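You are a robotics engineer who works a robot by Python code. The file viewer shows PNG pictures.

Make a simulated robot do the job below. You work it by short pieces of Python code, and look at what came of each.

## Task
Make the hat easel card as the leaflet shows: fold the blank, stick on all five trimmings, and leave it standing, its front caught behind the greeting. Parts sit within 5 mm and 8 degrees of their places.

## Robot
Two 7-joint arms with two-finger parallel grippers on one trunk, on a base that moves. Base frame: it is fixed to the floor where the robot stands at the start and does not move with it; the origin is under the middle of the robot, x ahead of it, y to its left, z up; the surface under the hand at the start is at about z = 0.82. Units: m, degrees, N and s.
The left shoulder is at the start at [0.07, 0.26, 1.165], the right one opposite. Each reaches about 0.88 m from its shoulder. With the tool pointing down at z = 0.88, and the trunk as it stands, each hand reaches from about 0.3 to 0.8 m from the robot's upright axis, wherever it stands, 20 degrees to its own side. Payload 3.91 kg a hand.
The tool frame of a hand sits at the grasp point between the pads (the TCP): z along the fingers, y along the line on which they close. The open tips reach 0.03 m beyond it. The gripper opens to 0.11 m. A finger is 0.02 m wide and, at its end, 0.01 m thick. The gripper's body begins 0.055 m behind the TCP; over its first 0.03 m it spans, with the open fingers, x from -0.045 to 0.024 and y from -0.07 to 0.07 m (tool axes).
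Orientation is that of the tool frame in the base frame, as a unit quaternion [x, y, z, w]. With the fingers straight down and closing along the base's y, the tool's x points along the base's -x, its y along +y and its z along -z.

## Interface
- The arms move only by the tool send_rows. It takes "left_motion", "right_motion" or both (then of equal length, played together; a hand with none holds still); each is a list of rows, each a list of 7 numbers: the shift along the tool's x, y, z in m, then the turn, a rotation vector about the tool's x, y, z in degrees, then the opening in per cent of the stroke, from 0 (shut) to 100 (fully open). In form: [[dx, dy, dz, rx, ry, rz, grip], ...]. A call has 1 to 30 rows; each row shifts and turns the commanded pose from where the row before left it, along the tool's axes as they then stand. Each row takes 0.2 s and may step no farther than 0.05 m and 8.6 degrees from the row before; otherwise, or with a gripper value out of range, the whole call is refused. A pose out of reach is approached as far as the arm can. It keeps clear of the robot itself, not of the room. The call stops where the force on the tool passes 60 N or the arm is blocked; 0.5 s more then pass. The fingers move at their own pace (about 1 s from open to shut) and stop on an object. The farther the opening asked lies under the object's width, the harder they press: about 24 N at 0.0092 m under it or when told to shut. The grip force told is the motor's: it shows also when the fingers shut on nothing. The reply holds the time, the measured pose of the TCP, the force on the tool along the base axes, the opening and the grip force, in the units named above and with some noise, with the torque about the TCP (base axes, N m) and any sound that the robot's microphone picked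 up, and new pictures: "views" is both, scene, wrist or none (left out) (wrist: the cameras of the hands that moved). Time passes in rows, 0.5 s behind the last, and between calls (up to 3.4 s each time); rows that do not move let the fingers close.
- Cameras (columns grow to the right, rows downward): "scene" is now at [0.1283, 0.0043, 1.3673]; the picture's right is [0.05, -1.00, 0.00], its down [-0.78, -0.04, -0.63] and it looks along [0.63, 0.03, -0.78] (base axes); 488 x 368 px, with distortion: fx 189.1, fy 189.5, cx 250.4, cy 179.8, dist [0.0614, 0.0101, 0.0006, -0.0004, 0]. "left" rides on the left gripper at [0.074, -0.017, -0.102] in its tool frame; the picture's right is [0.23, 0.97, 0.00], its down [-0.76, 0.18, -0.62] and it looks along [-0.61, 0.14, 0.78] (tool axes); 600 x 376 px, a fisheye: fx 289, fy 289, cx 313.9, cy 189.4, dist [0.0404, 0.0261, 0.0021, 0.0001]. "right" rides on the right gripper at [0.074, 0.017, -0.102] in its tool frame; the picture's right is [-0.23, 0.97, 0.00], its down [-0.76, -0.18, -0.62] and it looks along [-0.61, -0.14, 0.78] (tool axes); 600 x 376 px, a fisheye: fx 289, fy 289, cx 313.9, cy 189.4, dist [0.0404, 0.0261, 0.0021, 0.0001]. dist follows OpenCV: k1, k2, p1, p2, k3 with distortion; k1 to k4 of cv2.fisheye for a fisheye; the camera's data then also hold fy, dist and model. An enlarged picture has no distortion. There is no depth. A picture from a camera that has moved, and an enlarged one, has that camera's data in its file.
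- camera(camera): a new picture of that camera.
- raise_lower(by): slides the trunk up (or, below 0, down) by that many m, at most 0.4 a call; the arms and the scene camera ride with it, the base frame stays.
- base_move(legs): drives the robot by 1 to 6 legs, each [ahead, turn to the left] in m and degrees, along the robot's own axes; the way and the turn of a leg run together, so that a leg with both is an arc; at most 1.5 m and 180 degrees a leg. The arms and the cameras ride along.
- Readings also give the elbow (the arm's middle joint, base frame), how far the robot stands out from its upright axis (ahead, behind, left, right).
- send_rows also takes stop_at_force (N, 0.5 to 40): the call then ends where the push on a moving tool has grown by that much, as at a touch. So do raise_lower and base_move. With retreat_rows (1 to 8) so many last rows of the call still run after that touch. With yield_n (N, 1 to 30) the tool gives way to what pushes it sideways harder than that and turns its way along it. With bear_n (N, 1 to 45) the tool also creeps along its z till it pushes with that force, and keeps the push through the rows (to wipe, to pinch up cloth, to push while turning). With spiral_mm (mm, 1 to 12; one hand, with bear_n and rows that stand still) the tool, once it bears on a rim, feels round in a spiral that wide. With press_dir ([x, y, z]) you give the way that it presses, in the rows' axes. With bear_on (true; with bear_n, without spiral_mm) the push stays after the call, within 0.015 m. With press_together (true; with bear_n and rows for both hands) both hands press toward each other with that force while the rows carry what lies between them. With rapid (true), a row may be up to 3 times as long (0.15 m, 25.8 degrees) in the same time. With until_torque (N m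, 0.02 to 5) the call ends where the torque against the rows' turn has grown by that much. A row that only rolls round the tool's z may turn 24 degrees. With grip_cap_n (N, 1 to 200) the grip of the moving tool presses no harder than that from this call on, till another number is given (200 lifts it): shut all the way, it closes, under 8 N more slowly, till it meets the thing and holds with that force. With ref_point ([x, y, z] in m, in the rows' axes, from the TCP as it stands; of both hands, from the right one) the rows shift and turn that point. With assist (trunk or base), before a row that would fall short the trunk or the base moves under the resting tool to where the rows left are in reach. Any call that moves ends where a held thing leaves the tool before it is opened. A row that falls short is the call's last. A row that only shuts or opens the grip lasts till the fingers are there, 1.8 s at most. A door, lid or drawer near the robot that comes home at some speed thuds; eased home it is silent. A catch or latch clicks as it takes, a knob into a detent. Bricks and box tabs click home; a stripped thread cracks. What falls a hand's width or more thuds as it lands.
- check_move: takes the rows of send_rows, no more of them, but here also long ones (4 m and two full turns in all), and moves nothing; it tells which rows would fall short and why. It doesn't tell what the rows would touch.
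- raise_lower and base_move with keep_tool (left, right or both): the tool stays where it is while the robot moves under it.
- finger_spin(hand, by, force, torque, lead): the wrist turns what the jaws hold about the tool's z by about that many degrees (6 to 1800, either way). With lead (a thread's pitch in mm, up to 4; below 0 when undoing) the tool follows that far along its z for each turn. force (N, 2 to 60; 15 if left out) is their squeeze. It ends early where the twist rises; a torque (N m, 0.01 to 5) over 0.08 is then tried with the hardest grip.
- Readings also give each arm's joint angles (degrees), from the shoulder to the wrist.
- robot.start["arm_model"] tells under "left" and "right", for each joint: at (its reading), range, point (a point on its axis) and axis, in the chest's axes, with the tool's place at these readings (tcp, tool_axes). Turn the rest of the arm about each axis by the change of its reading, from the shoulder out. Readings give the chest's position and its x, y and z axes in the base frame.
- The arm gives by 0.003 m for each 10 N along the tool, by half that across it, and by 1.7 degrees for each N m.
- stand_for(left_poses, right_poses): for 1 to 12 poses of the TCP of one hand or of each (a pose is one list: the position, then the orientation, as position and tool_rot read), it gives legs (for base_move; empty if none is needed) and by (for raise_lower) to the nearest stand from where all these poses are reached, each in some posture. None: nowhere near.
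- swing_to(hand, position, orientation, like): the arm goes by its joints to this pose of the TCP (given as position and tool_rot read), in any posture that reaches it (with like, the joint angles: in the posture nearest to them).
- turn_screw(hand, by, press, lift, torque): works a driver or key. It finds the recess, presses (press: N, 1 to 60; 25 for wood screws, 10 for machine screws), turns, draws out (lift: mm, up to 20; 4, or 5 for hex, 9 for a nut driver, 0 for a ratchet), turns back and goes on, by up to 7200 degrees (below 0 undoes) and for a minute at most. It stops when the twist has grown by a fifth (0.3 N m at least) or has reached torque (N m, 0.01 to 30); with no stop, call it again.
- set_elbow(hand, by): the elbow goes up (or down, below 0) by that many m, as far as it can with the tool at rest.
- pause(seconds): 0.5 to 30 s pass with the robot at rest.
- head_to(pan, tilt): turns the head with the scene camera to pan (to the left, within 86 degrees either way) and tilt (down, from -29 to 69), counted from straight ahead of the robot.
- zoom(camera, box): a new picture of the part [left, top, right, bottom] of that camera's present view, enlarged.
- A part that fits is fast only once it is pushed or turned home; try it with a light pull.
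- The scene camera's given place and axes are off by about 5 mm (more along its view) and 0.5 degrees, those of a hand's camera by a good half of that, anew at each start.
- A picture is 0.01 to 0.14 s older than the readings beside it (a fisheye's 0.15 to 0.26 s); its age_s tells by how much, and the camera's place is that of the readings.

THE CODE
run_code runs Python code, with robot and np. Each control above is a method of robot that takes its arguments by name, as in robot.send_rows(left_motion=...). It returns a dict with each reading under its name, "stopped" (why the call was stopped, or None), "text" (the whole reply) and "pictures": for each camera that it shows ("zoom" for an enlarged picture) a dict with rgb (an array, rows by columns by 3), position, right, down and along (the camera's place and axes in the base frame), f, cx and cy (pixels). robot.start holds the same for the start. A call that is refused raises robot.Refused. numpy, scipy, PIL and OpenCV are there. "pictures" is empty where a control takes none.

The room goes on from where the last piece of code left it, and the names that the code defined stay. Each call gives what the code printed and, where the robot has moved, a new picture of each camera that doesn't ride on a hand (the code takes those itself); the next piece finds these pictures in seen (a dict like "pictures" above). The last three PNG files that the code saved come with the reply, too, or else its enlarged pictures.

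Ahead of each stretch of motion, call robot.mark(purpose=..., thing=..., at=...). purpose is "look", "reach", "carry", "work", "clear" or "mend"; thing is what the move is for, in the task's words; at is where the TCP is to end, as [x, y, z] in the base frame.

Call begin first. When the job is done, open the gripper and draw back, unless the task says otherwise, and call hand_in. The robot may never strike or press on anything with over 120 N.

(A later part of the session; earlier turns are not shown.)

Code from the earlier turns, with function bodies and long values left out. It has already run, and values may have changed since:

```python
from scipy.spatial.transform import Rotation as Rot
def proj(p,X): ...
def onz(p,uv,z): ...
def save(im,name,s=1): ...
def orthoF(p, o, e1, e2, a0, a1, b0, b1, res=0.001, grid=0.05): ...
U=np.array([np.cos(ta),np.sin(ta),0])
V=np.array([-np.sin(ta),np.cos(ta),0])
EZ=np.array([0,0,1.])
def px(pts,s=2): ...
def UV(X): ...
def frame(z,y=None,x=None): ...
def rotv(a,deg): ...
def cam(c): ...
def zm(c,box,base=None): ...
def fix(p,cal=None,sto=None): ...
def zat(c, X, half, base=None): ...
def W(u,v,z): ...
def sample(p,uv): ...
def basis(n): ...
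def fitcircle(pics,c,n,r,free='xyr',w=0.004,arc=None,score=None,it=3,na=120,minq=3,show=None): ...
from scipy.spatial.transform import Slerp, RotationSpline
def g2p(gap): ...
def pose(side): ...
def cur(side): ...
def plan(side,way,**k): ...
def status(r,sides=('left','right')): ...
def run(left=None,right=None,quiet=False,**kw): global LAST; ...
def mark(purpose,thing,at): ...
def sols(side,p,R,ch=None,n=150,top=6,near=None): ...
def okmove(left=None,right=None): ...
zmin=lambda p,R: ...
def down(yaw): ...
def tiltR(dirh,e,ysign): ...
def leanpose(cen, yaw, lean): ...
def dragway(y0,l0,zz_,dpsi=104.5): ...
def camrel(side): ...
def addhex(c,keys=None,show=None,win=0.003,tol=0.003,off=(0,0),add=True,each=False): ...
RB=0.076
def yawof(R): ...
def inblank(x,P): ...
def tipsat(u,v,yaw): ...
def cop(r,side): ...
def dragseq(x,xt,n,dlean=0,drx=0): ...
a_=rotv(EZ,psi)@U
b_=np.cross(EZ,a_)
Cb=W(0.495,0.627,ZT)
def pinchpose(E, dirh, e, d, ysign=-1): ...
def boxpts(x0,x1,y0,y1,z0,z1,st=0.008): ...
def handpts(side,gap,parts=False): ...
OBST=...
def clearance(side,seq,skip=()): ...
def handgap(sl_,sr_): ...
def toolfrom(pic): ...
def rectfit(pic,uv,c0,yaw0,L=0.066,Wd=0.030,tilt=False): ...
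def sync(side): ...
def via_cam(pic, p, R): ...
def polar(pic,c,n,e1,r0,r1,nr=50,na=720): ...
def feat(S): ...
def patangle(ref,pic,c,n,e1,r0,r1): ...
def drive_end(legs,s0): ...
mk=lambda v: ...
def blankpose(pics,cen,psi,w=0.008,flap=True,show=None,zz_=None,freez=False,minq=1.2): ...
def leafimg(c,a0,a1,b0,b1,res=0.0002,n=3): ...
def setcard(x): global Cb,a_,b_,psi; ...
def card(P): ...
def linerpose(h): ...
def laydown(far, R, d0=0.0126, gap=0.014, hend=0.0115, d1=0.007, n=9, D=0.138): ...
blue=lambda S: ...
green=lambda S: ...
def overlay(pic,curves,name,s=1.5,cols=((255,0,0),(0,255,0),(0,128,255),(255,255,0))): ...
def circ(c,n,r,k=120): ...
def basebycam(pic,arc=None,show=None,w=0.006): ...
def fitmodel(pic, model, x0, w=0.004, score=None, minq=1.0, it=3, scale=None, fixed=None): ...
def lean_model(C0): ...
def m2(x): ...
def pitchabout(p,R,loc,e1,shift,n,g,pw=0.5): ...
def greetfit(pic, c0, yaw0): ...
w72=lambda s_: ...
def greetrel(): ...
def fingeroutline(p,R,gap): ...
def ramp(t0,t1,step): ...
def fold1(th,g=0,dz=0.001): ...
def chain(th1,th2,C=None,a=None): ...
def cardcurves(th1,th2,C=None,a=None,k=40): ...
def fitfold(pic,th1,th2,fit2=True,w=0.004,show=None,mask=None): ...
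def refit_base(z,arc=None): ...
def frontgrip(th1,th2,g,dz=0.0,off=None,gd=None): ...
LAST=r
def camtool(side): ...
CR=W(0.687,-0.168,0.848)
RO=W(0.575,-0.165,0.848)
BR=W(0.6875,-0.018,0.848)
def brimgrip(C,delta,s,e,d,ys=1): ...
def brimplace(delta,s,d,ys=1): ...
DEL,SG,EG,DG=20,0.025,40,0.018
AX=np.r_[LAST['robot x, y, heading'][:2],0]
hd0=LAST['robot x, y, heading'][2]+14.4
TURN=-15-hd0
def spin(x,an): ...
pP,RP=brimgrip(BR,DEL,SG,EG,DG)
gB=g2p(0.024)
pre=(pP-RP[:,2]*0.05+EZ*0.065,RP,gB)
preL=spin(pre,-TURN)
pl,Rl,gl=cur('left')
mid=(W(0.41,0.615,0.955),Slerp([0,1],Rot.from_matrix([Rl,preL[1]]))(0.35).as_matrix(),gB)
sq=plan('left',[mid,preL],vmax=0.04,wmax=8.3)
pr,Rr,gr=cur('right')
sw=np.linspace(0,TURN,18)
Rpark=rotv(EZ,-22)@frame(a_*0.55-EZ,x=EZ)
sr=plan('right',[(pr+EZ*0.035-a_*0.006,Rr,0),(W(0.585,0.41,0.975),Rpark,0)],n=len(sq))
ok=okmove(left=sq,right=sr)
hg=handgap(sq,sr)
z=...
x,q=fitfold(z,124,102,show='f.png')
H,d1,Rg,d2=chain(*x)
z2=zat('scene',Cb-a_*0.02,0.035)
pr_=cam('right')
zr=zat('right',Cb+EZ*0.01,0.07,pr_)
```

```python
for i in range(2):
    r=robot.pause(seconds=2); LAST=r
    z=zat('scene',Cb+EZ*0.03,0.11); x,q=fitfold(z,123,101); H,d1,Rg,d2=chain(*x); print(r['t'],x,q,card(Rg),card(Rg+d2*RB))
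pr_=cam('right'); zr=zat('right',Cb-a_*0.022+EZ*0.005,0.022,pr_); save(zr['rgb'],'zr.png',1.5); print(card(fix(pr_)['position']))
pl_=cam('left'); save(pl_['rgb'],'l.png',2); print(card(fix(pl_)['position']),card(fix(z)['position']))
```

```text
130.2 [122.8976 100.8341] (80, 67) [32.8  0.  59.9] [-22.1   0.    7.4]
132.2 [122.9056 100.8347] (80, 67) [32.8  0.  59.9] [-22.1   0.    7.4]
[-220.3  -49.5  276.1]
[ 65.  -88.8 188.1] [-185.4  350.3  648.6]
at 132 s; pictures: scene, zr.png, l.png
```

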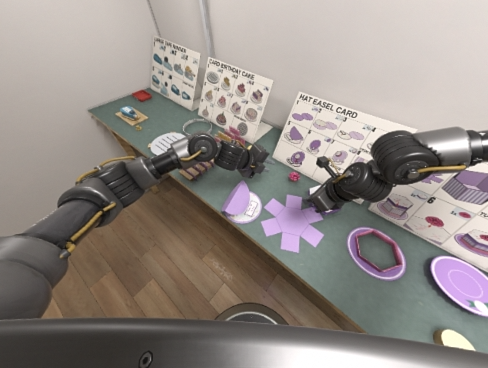

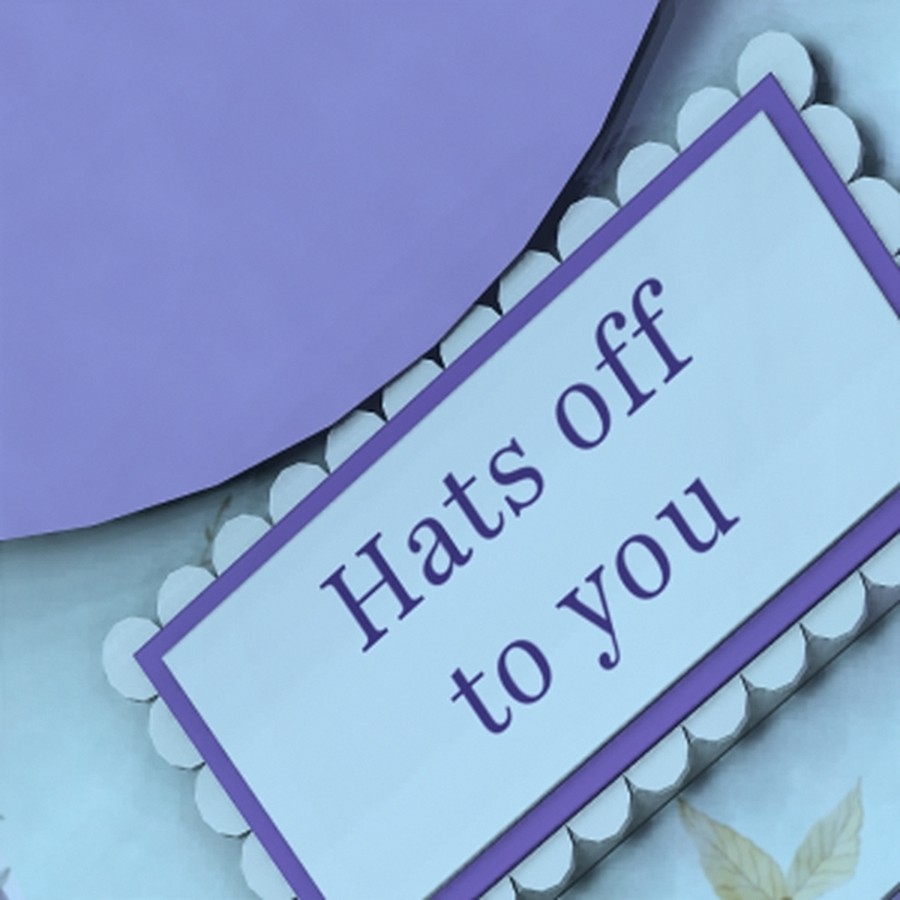

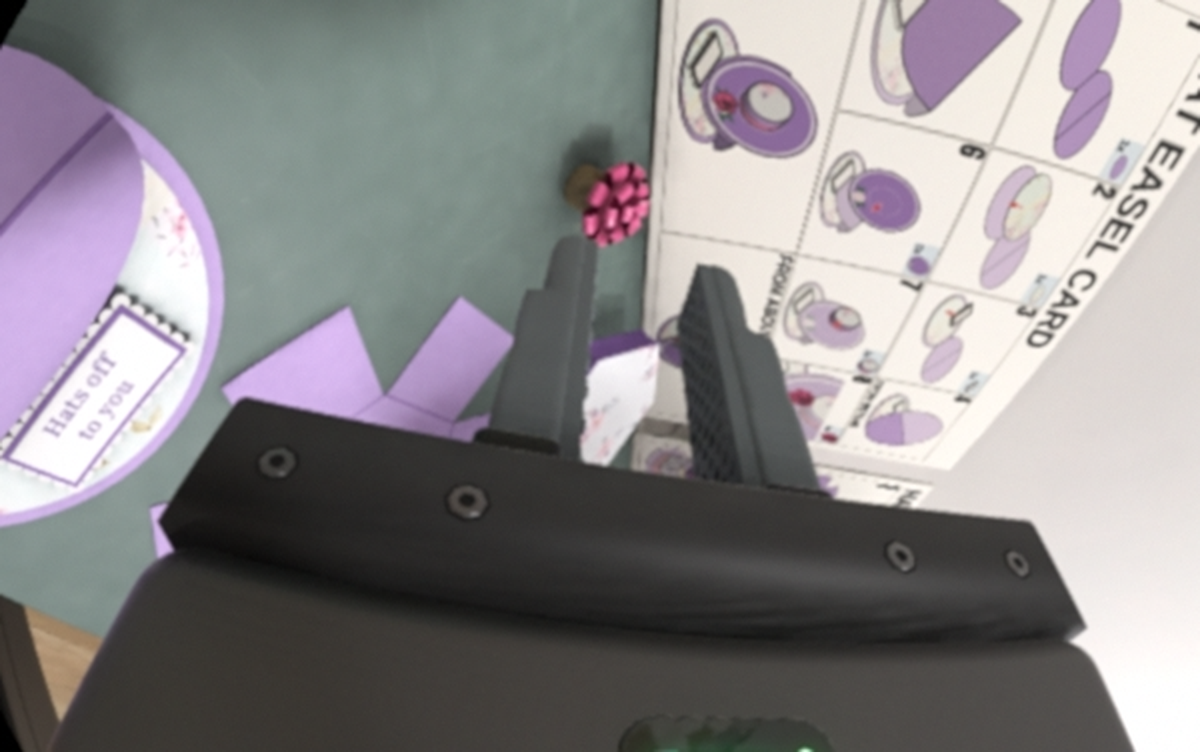

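```python
zl=zat('left',Cb-a_*0.022+EZ*0.005-b_*0.005,0.03,pl_); save(zl['rgb'],'zl.png',1.5)
G0=Cb-a_*0.0383+b_*0.0005+EZ*0.0058
def along_a(pic,bb,z0=0.0058,a0=-0.032,a1=-0.012):
    aa=np.linspace(a0,a1,201); P=Cb+aa[:,None]*a_+b_*bb+EZ*z0; return aa,sample(pic,proj(fix(pic),P))
ims=[]
for pic in (zr,zl,zat('scene',Cb-a_*0.02,0.035)):
    im=orthoF(fix(pic),Cb+EZ*0.0058,a_,b_,-0.034,-0.010,-0.03,0.03,res=0.00006,grid=0); ims.append(im)
save(np.vstack(ims),'o.png',1)
```

```text
at 132 s; pictures: zl.png, o.png
```

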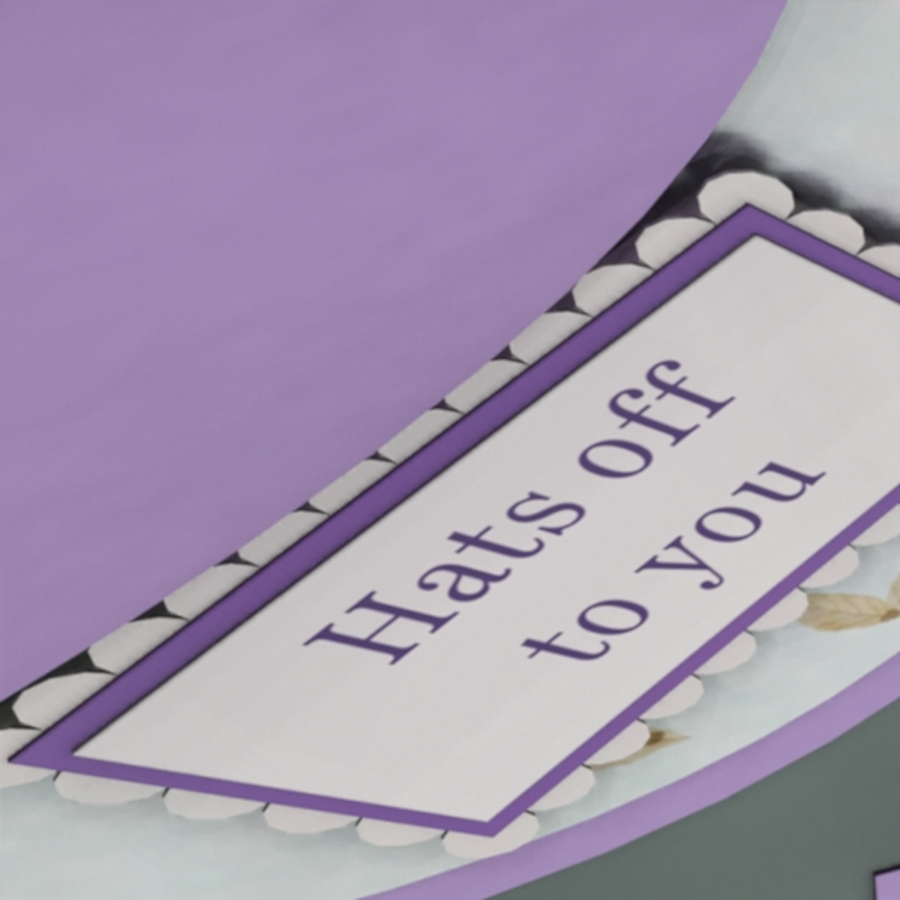

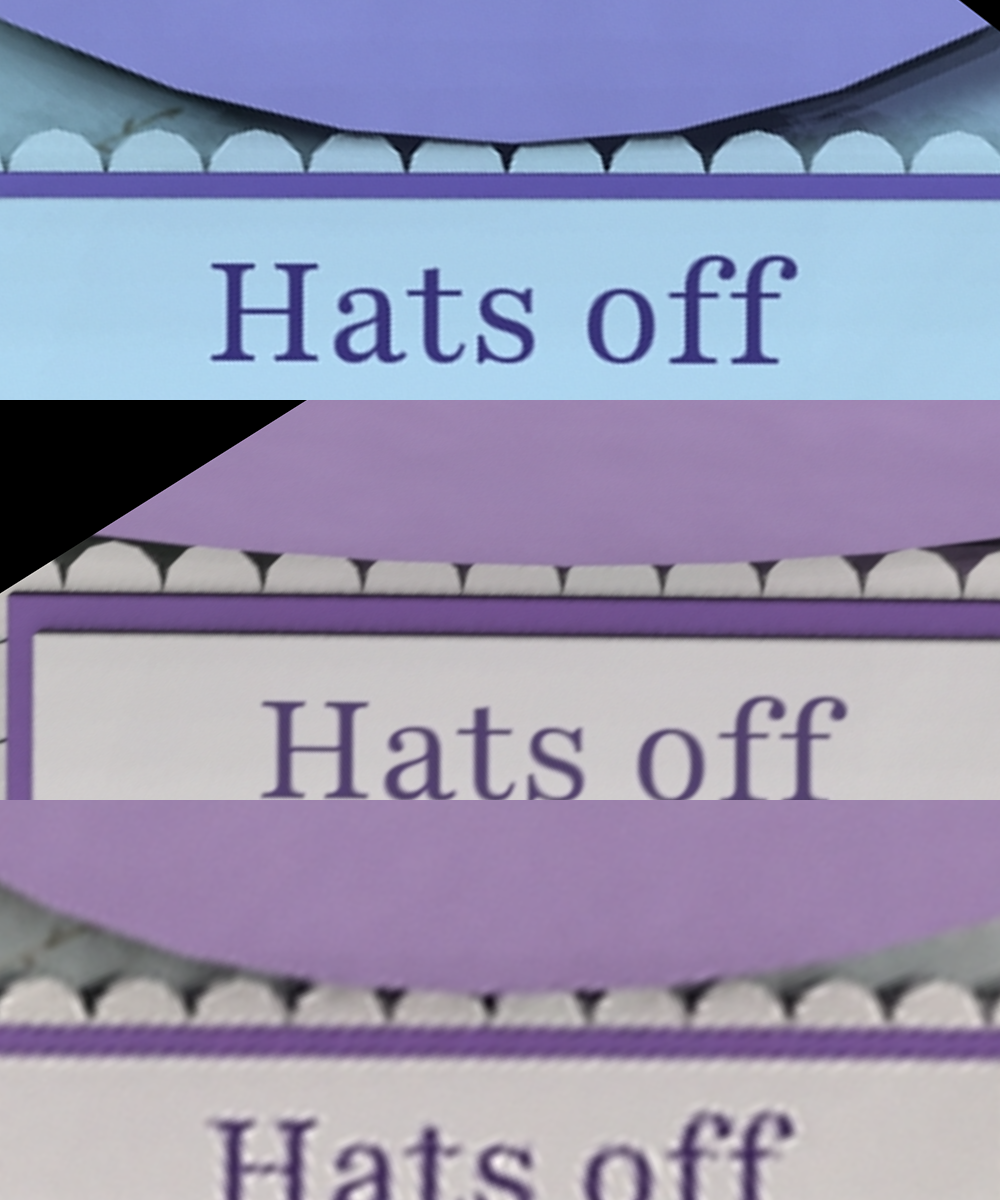

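```python
sync('right'); 
mark('reach','brim',pre[0])
r=robot.base_move(legs=[[0,float(TURN)]]); LAST=r; sync('left'); sync('right'); status(r); print(r['robot x, y, heading'])
bs=cam('scene'); zb=zat('scene',BR,0.085,bs); save(zb['rgb'],'a.png',2)
PL=cam('left'); save(PL['rgb'],'b.png',2); PR=cam('right'); save(PR['rgb'],'c.png',2)
```

```text
left uvz [0.6975 0.0957 0.9589] err mm [0. 0. 0.] deg 0.0 F [0.9, 0.6, -0.2] T [0.02, 0.0, -0.01] gap 0.0236 0.2 q [60.4, 17.7, -67.1, 89.1, -45.6, -28.1, -14.6]
right uvz [ 0.518  -0.002   0.9683] err mm [0. 0. 0.] deg 0.0 F [0.2, 0.4, -0.2] T [0.0, -0.01, -0.02] gap 0.0 10.1 q [99.6, 39.9, -119.0, 128.7, -42.7, -24.5, -58.9]
t 135.0 stopped None chest z 1.2602 []
[0.1723, 0.2414, -28.6]
at 135 s; pictures: scene, a.png, b.png, c.png
```

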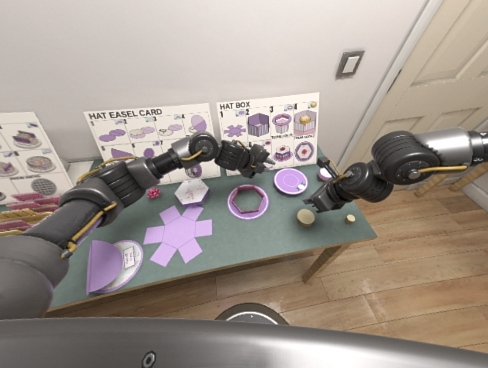

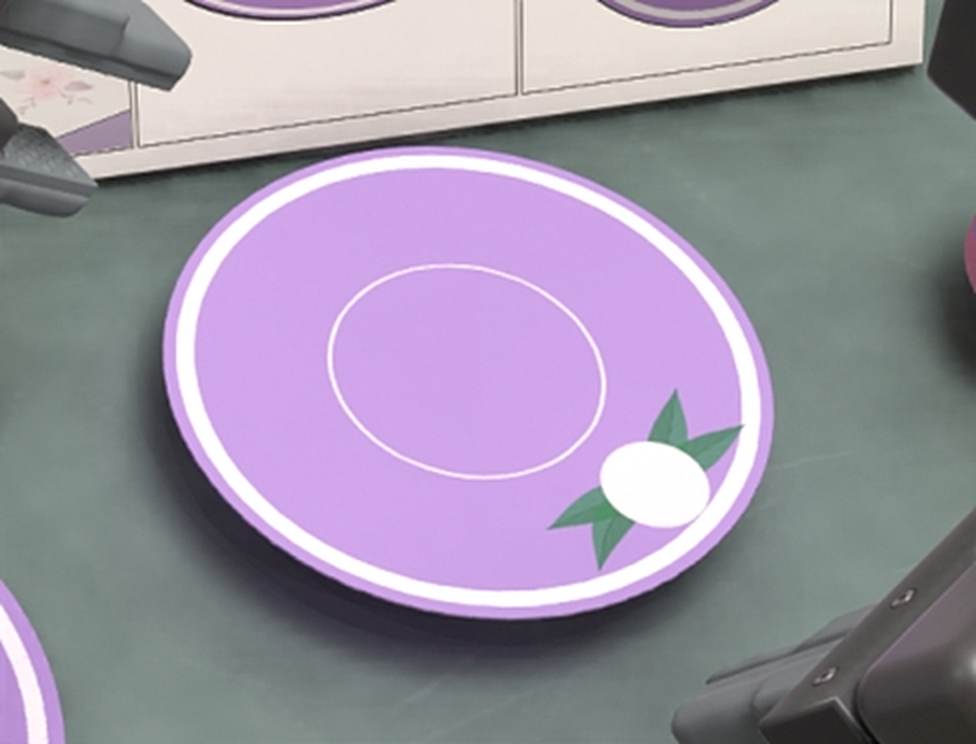

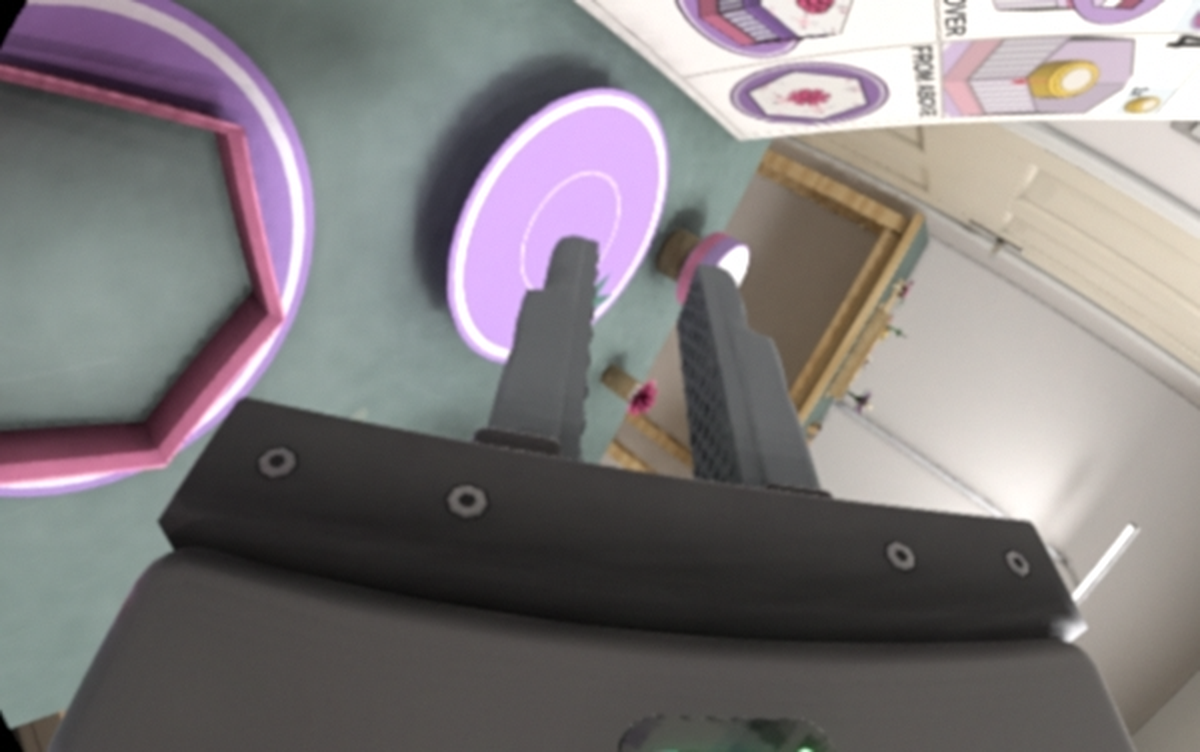

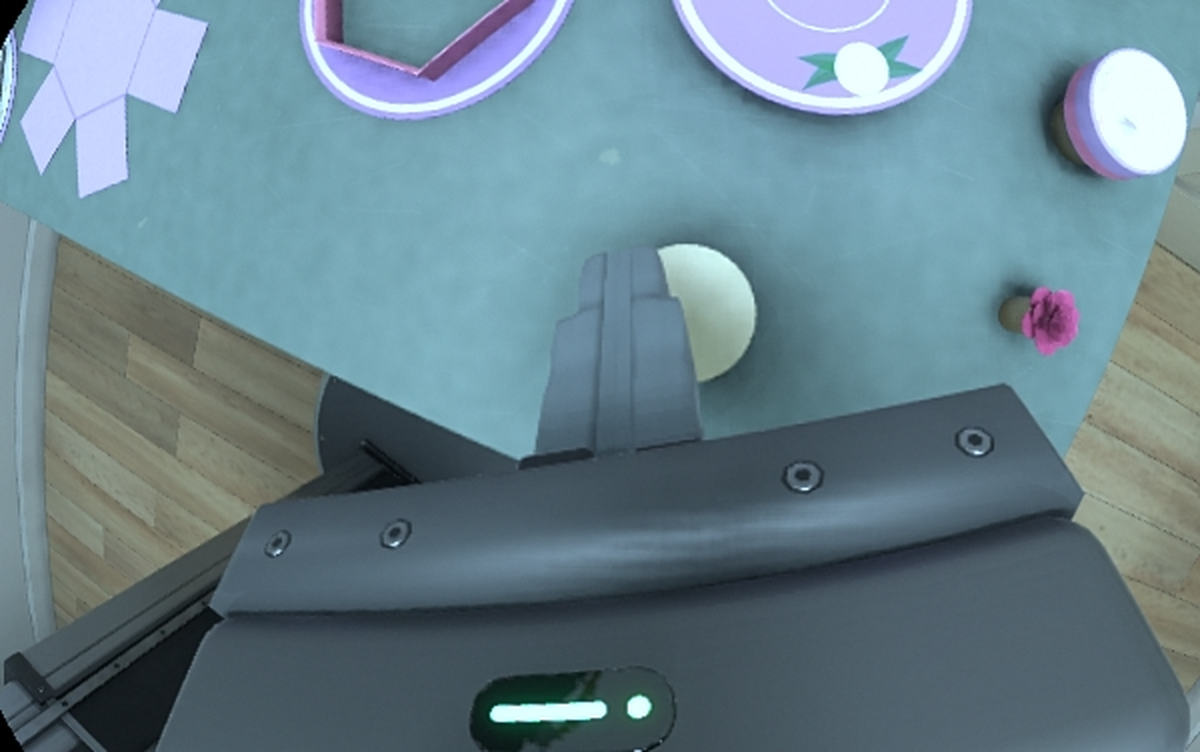

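```python
zbl=zat('left',BR,0.08,PL)
white=lambda S:S[...,1]
for nm,pp,fr in (('S',[zb],'xyr'),('L',[zbl],'xyr'),('SL',[zb,zbl],'xyzr')):
    c_,n_,r_,q=fitcircle(pp,BR,EZ,0.069,fr,w=0.006,score=blue,show='a.png' if nm=='SL' else None); print(nm,UV(c_),round(r_,4),q)
cBr,rBr=c_,r_
cBL,_,_,q=fitcircle([zbl],cBr,EZ,rBr,'xyz',w=0.003,score=blue); print('L xyz',UV(cBL),q)
sp=onz(fix(zb),px([654,484],2),cBr[2]); cs_,_,rs_,q=fitcircle([zb],sp,EZ,0.012,'xyr',w=0.003,score=white); cS,_,_,q2=fitcircle([zb],cBr,EZ,rBr,'xy',w=0.003,score=blue); d=UV(cs_)-UV(cS); print(d,np.hypot(*d[:2]),np.degrees(np.arctan2(-d[1],-d[0])),rs_,q)
zcR=zat('right',CR+EZ*0.01,0.045,PR); zrR=zat('right',RO,0.03,PR); zcL=zat('left',CR+EZ*0.005,0.045,PL); zrL=zat('left',RO,0.03,PL)
save(np.hstack([zcR['rgb'],zrR['rgb']]),'b.png',1); save(np.hstack([zcL['rgb'],zrL['rgb']]),'c.png',1)
```

```text
S [ 0.6892 -0.0161  0.848 ] 0.07 (120, 120, 0.04)
L [ 0.6941 -0.0129  0.848 ] 0.0697 (102, 102, 0.06)
SL [ 0.6924 -0.0179  0.8437] 0.0705 (223, 158, 0.14)
L xyz [ 0.6936 -0.0155  0.8461] (102, 102, 0.06)
[-0.0401 -0.0312  0.    ] 0.050802208135552814 37.89955929036891 0.012163052779842707 (120, 120, 0.06)
at 135 s; pictures: a.png, b.png, c.png
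```

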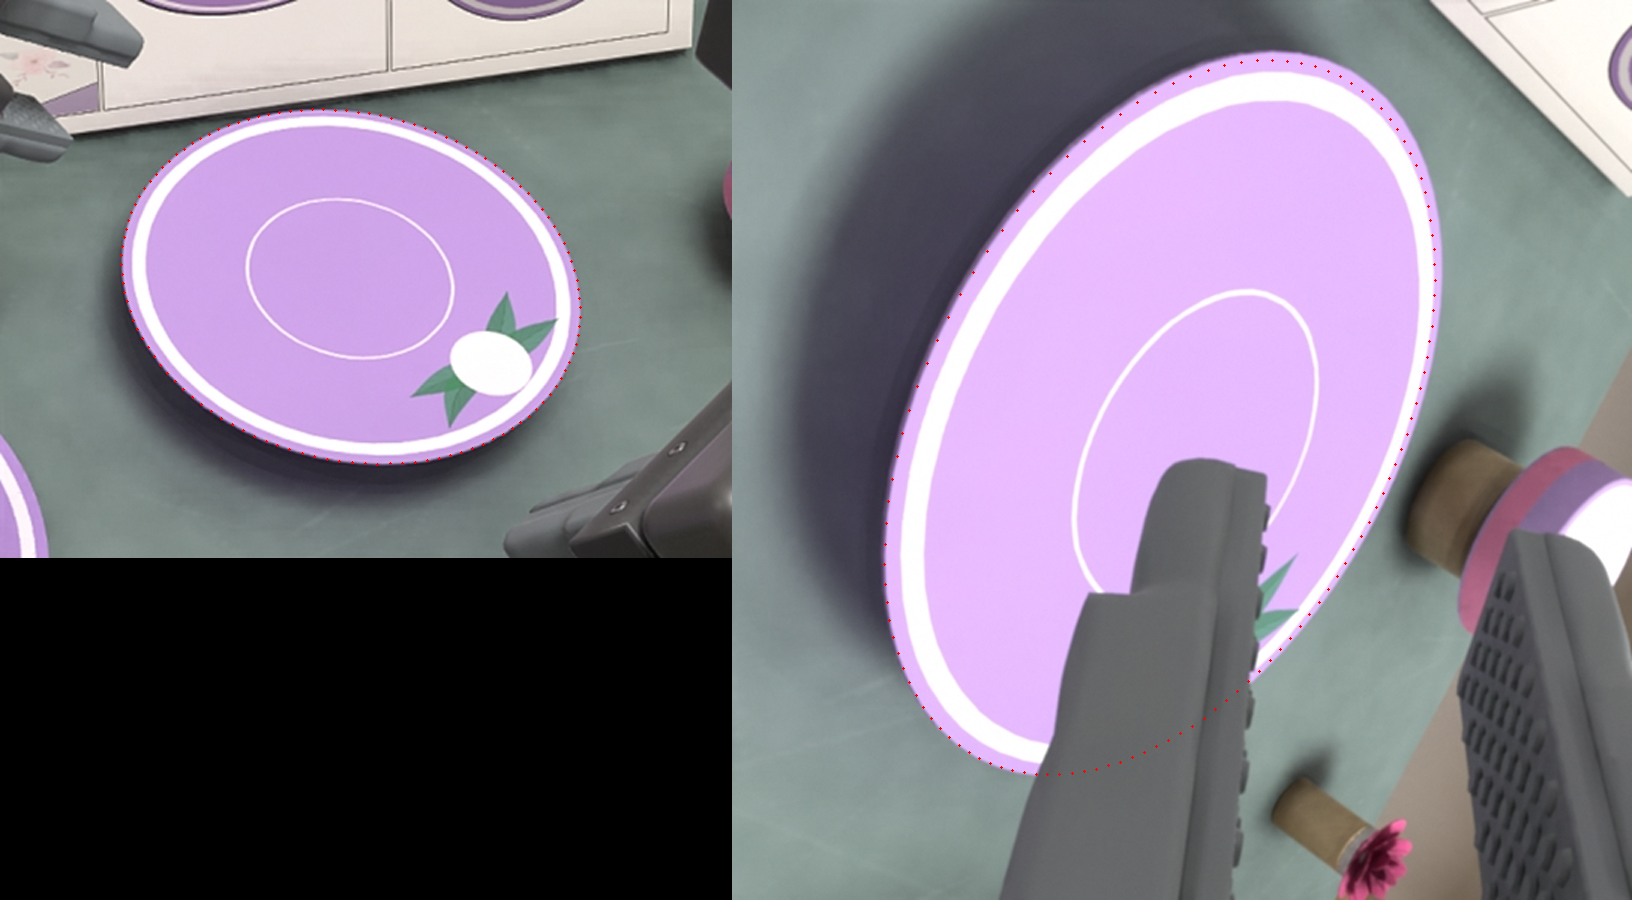

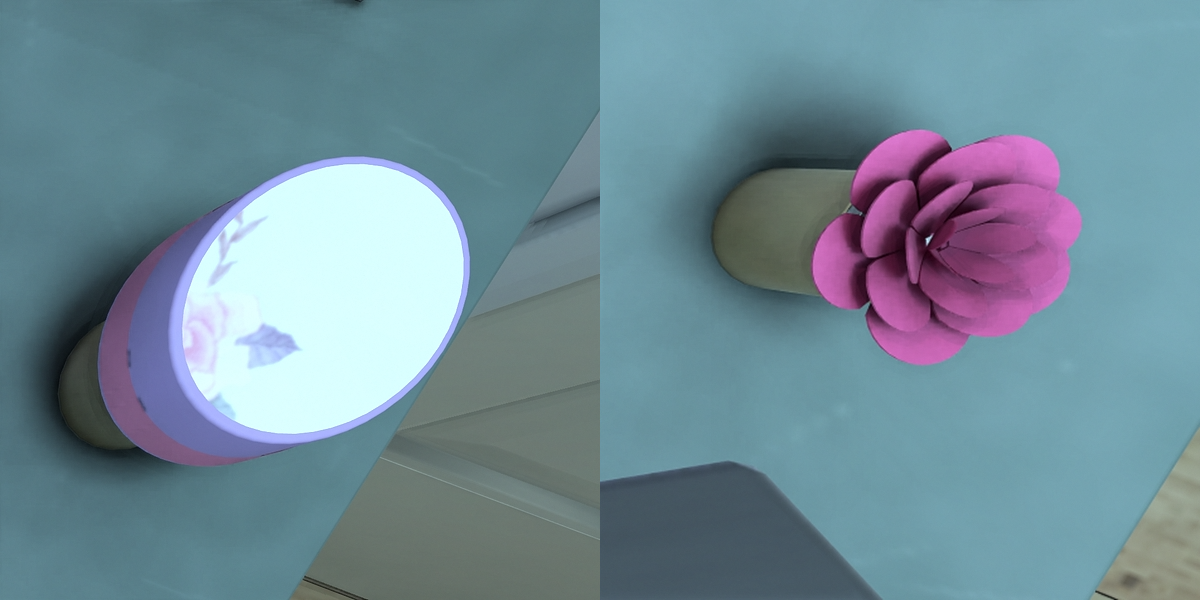

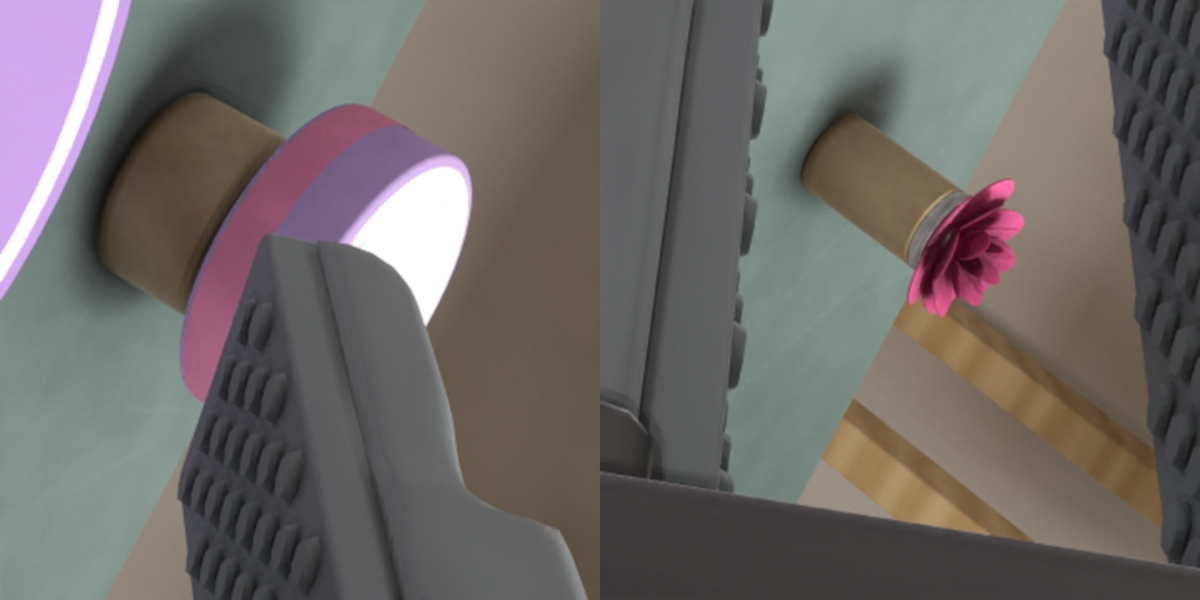

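```python
RBR=0.070
cBL,_,_,q=fitcircle([zbl],cBL,EZ,RBR,'xyz',w=0.003,score=blue); print(UV(cBL),q)
pP,RP=brimgrip(cBL,DEL,SG,EG,DG); pP,RP=via_cam(PL,pP,RP)
ap=(pP-RP[:,2]*0.024,RP,gB)
sq=plan('left',[(pP-RP[:,2]*0.045+EZ*0.008,RP,gB),ap],vmax=0.02); print(len(sq),okmove(left=sq)[0],clearance('left',sq+[(pP,RP,gB)],['brim']))
mark('reach','brim',pP)
r=run(left=sq)
PL=cam('left'); zbl=zat('left',cBL,0.09,PL); c_,_,_,q=fitcircle([zbl],cBL,EZ,RBR,'xyz',w=0.005,score=blue,show='a.png'); print(UV(c_),q); cBL=c_
a,b=toolfrom(PL); E=cBL+U*SG+V*np.sqrt(RBR**2-SG**2); print('edge in tool',((E-a)@b*1000).round(1))
pP2,RP2=via_cam(PL,*brimgrip(cBL,DEL,SG,EG,DG)); print((pP2-pP)*1000)
save(zat('scene',E+V*0.03,0.09)['rgb'],'b.png',2); save(PL['rgb'],'c.png',2)
```

```text
[ 0.6939 -0.0139  0.8473] (102, 102, 0.06)
6 True {'table': (8, 6), 'leaflet': (25, 6), 'ring': (12, 6)}
left uvz [0.7078 0.0716 0.8769] err mm [-2.  -0.9 -1.4] deg 0.46 F [-0.3, -0.2, -0.7] T [0.01, 0.03, 0.01] gap 0.0236 0.1 q [55.5, 12.6, -71.1, 74.5, -34.4, -22.0, -27.8]
t 137.2 stopped None chest z 1.2592 ["left joints allow a turn about the tool's z of: [190.0, -190.0]"]
[ 0.693  -0.0174  0.8457] (69, 60, 0.08)
edge in tool [-1.5 -5.9 38.2]
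[-3.1409 -2.8592 -1.1365]
at 137 s; pictures: scene, a.png, b.png, c.png
```

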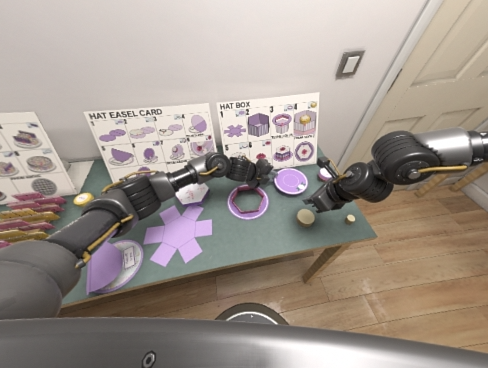

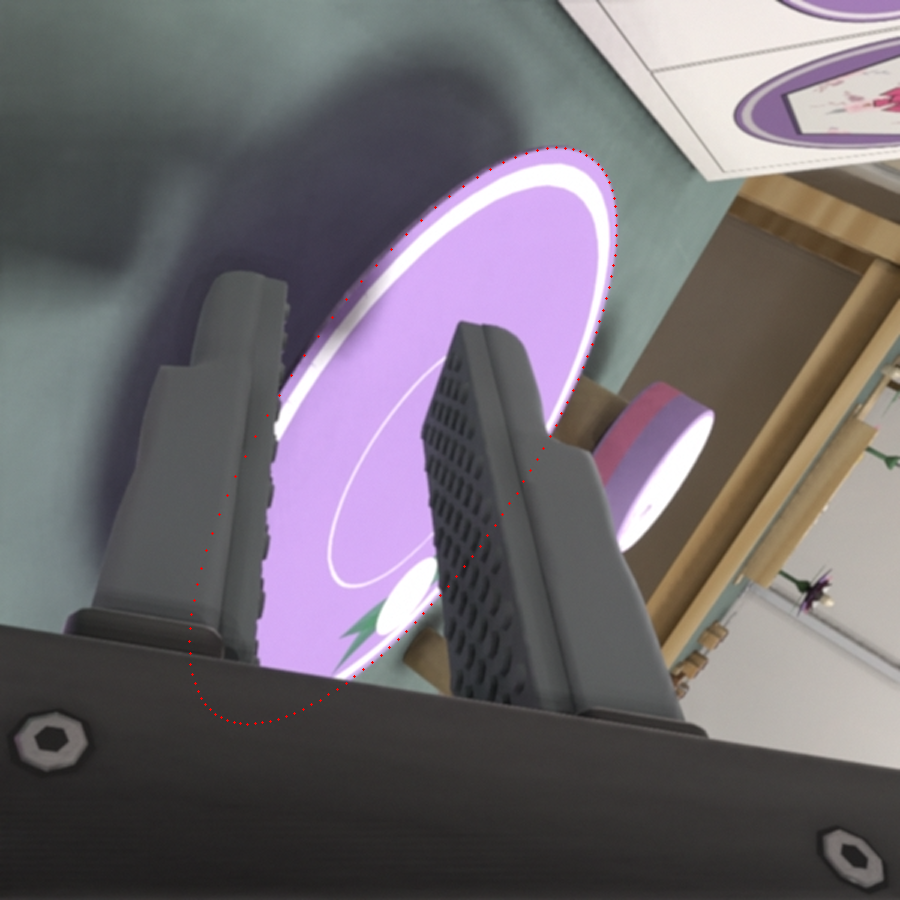

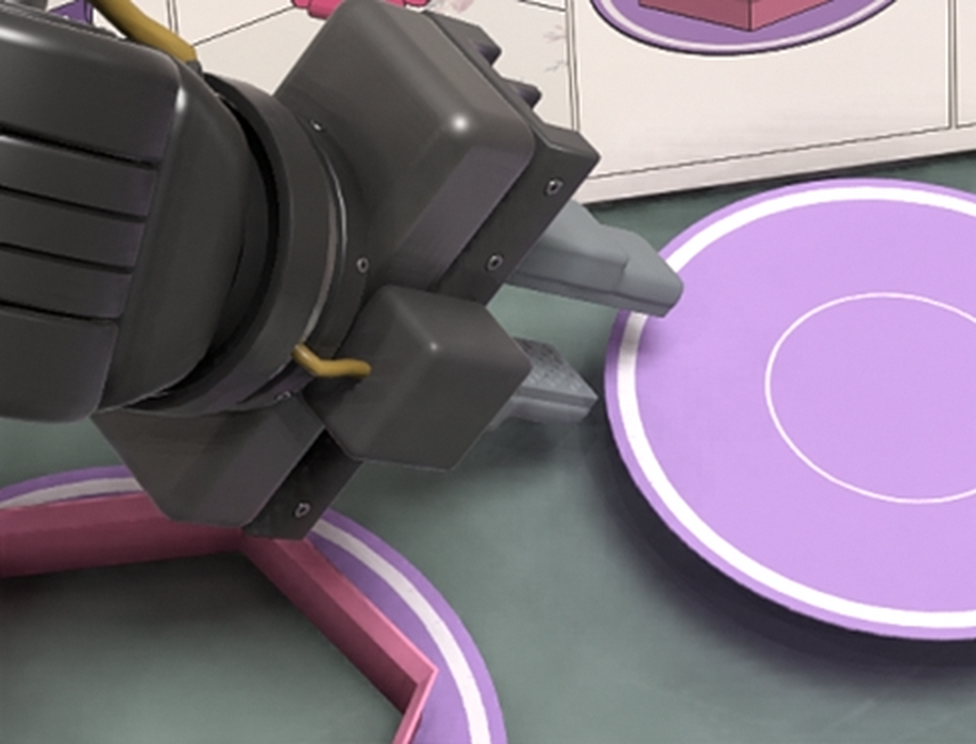

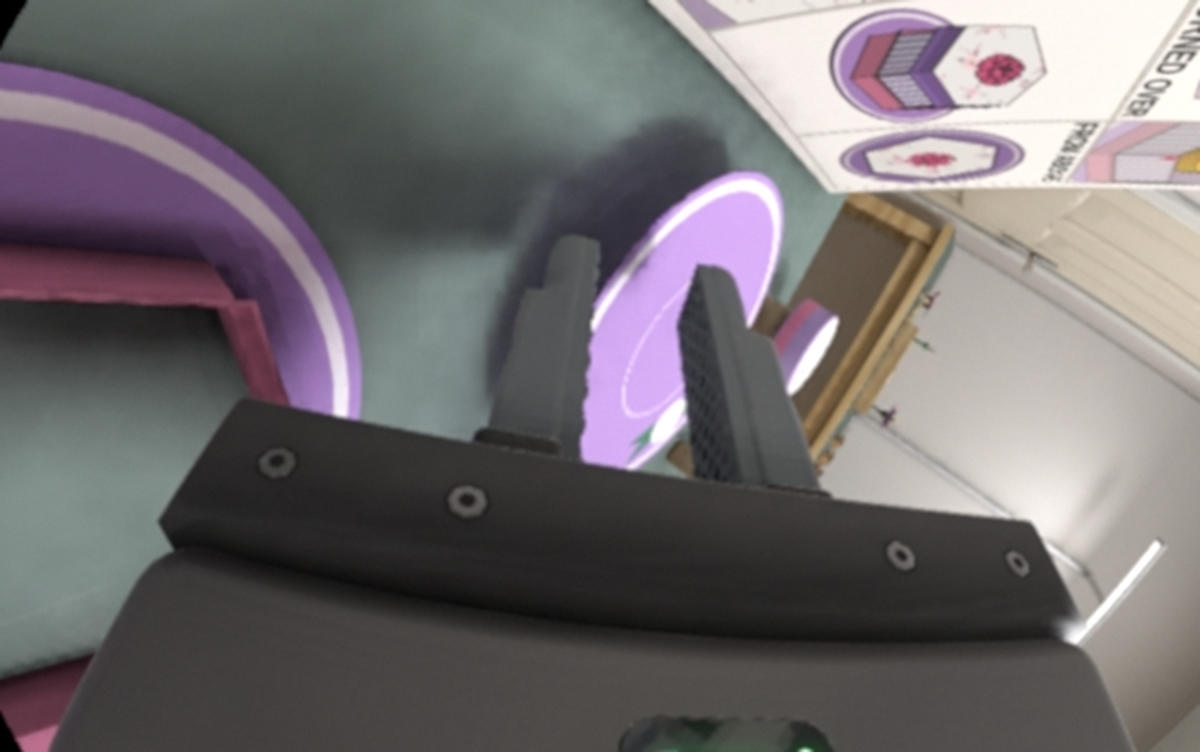

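```python
p,R,g=cur('left'); dtool=np.array([-0.0012,0.0014,0.0252]); pT=p+b@dtool
sq=plan('left',[(pT,R,gB)],n=5)
mark('reach','brim',pT)
r=run(left=sq,stop_at_force=4)
PL=cam('left'); zbl=zat('left',cBL,0.09,PL); c_,_,_,q=fitcircle([zbl],cBL,EZ,RBR,'xy',w=0.004,score=blue,show='a.png'); a,b=toolfrom(PL); E=c_+U*SG+V*np.sqrt(RBR**2-SG**2); et=((E-a)@b*1000).round(1); print(UV(c_),q,'edge in tool',et)
if not r['stopped'] and -11<et[1]<-4 and 9<et[2]<17:
    r=run(left=[(pT,R,0)]*7,grip_cap_n=4)
    PL=cam('left')
save(zm('left',[240,60,420,230],PL)['rgb'],'b.png',1.5); save(zat('scene',cBL+V*0.03,0.11)['rgb'],'c.png',2)
```

```text
left uvz [0.7128 0.0531 0.8628] err mm [-2.7  0.1 -0.3] deg 0.47 F [0.2, 0.5, 0.2] T [0.0, -0.02, 0.01] gap 0.0236 0.2 q [55.6, 9.0, -72.1, 67.8, -32.3, -19.7, -30.4]
t 138.7 stopped None chest z 1.2592 ["left joints allow a turn about the tool's z of: [200.0, -170.0]"]
[ 0.6929 -0.022   0.8457] (56, 39, 0.24) edge in tool [-1.1 -5.7 19.2]
at 139 s; pictures: scene, a.png, b.png, c.png
```

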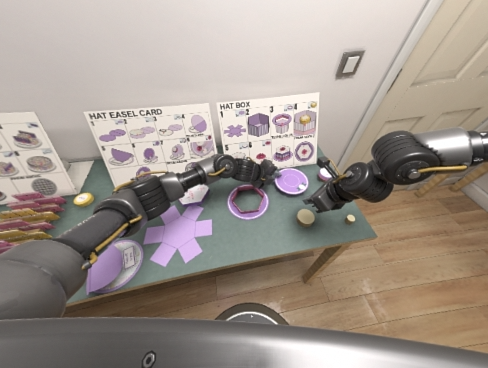

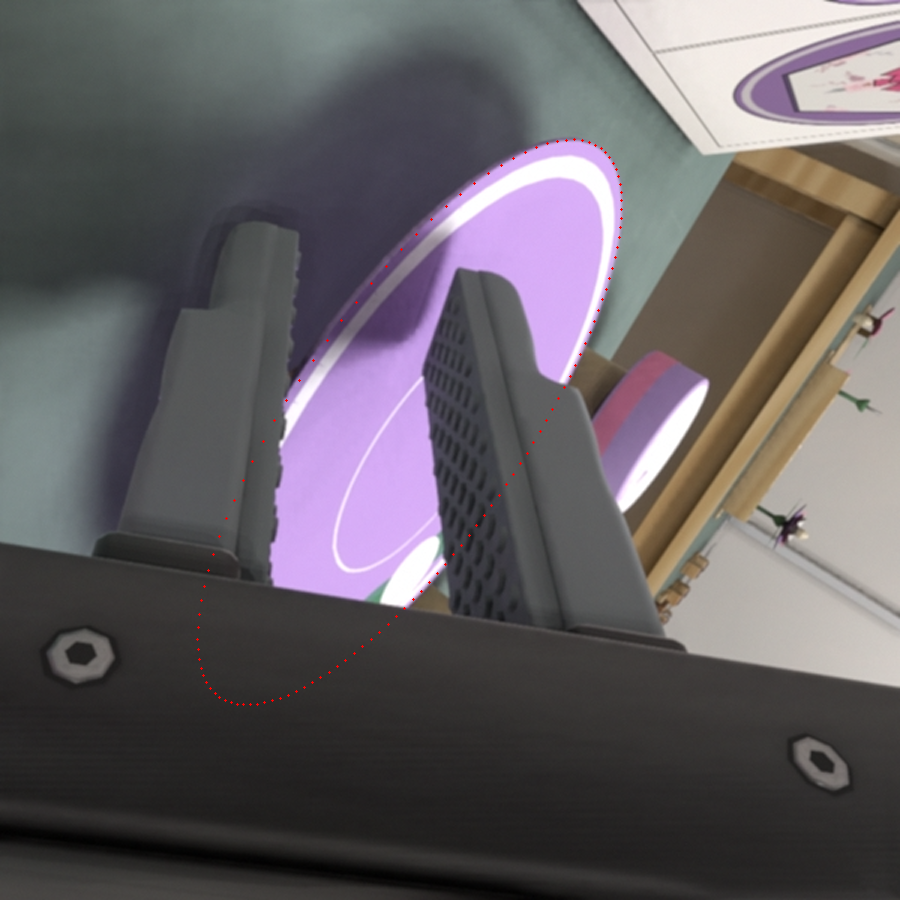

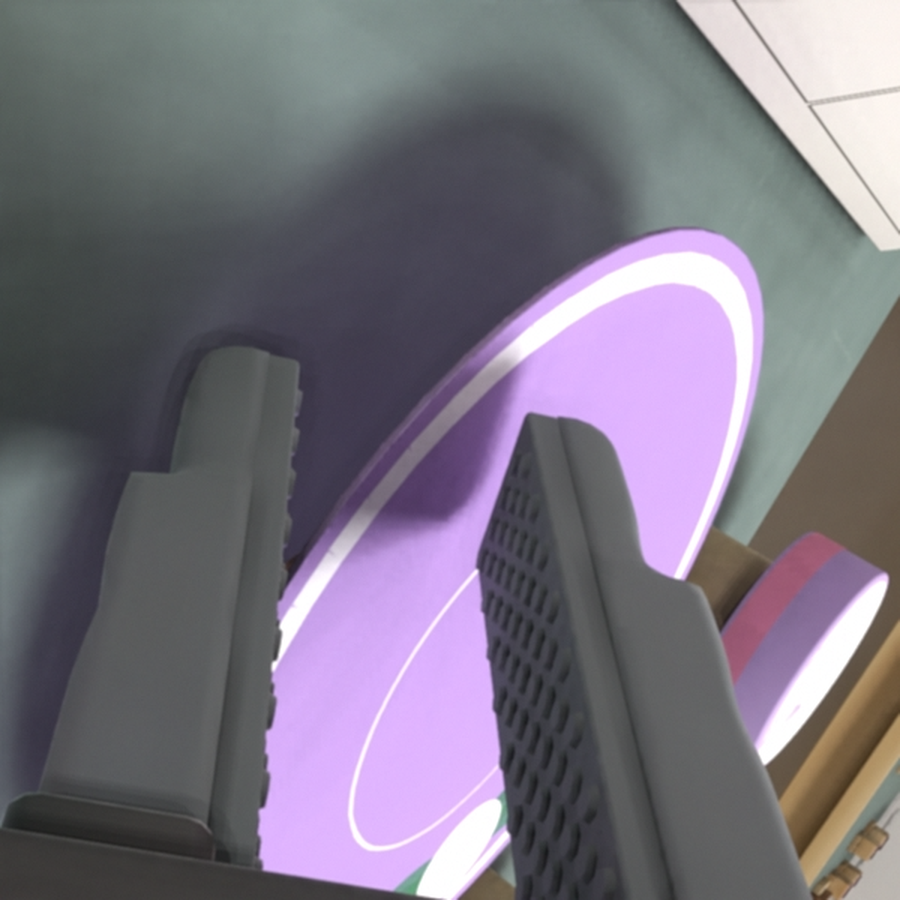

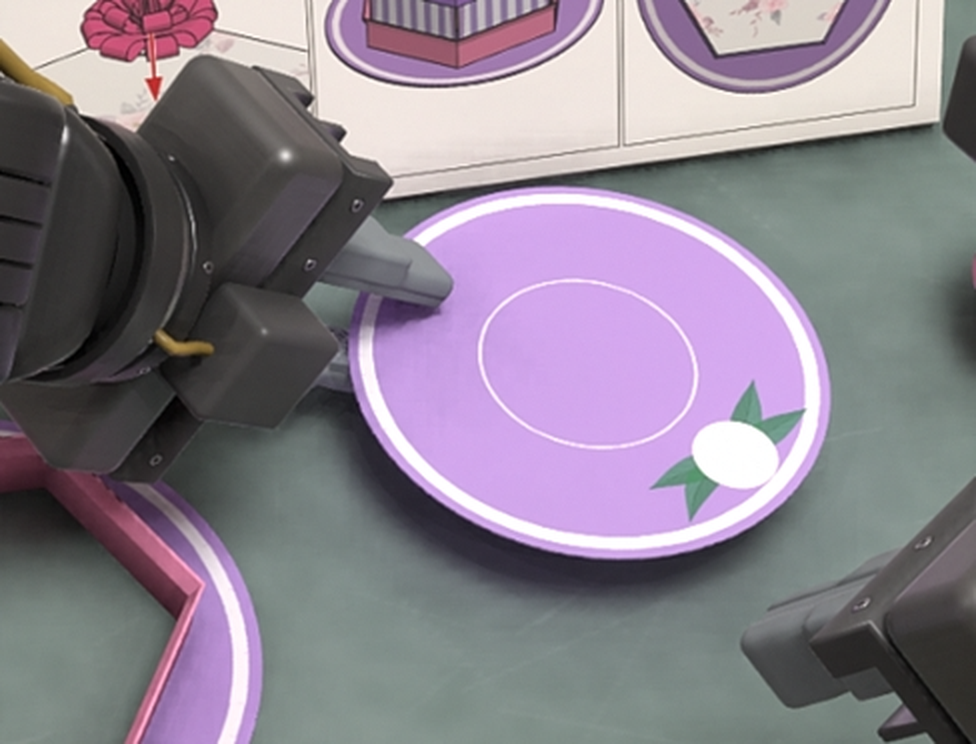

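```python
zb2=zat('scene',cS,0.085); c2,_,_,q=fitcircle([zb2],cS,EZ,RBR,'xy',w=0.004,score=blue); print('scene now',UV(c2),q,'before',UV(cS))
ci,_,RIN,q=fitcircle([zb],cS,EZ,0.063,'xyr',w=0.002,score=lambda S:-S[...,1]); co,_,ROUT,q2=fitcircle([zb],cS,EZ,0.067,'xyr',w=0.002,score=white); print(RIN,ROUT,UV(ci),UV(co),q,q2)
dark=lambda S:-S[...,1]
c0=W(0.692,-0.017,0.8475)
for fr in ('xyz',):
    c_,_,_,q=fitcircle([zbl],c0,EZ,RIN,fr,w=0.005,score=dark,show='a.png',it=4); a,b=toolfrom(PL); E=c_+U*SG+V*np.sqrt(RBR**2-SG**2); print(UV(c_),q,'edge in tool',((E-a)@b*1000).round(1))
p,R=pose('left'); E=c2+U*SG+V*np.sqrt(RBR**2-SG**2); print('by scene+reading',((E-p)@R*1000).round(1))
```

```text
scene now [ 0.6922 -0.0207  0.8437] (110, 99, 0.29) before [ 0.6924 -0.0179  0.8437]
0.06322171929703445 0.06740707872065876 [ 0.6925 -0.018   0.8437] [ 0.6925 -0.018   0.8437] (120, 120, 0.07) (120, 120, 0.05)
[ 0.6924 -0.0211  0.8459] (61, 54, 0.12) edge in tool [-1.3 -6.2 18.2]
by scene+reading [ 1.2 -8.4 19.6]
at 139 s; pictures: a.png
```

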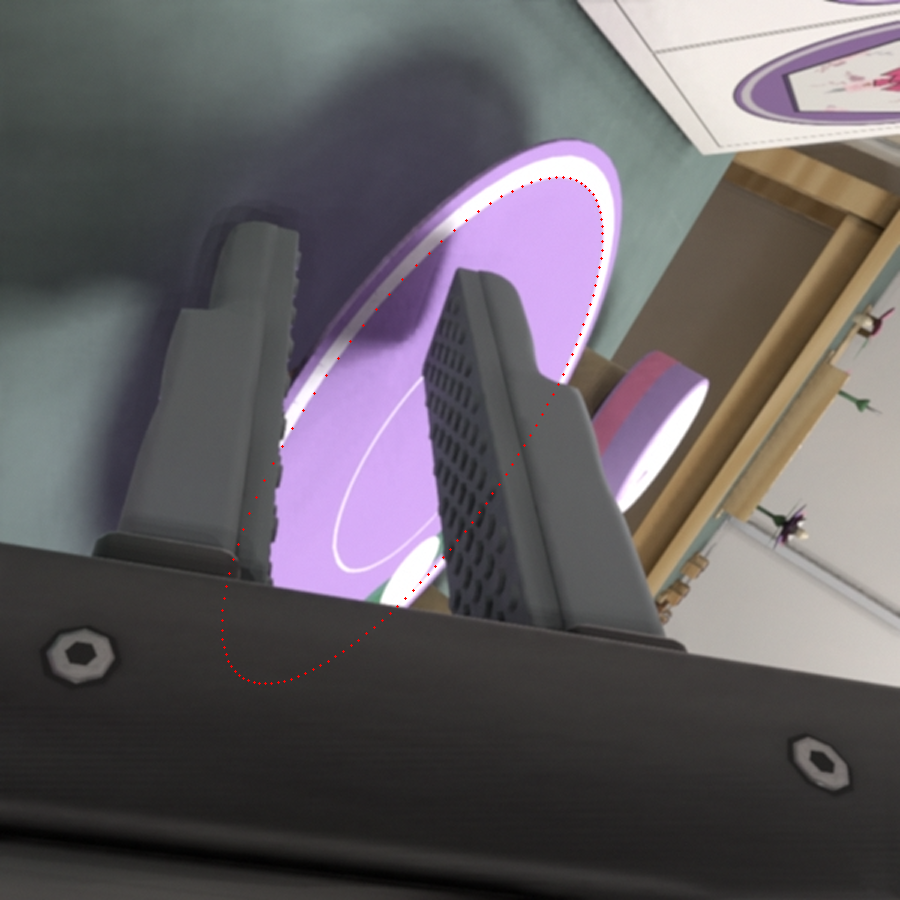

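```python
pT,R,g=cur('left')
mark('reach','brim',pT)
r=run(left=[(pT,R,0)]*7,grip_cap_n=4)
PL=cam('left'); save(zm('left',[240,60,420,230],PL)['rgb'],'b.png',1.5); z=zat('scene',c2,0.1); save(z['rgb'],'c.png',2)
c3,n3,_,q=fitcircle([z],c2,EZ,RIN,'xyzab',w=0.005,score=dark,it=4); print(UV(c3),UV(n3),q)
```

```text
left uvz [0.7148 0.0536 0.8645] err mm [-0.6 -0.   1.4] deg 1.06 F [0.61, -0.2, 1.94] T [-0.33, 0.1, 0.1] gap 0.0068 20.8 q [55.2, 9.3, -71.9, 68.1, -31.1, -19.3, -30.9]
t 141.3 stopped None chest z 1.2592 ["left joints allow a turn about the tool's z of: [200.0, -170.0]"]
[ 0.6739 -0.0104  0.8695] [-0.1569 -0.0672  0.9853] (36, 17, 0.63)
at 141 s; pictures: scene, b.png, c.png
```

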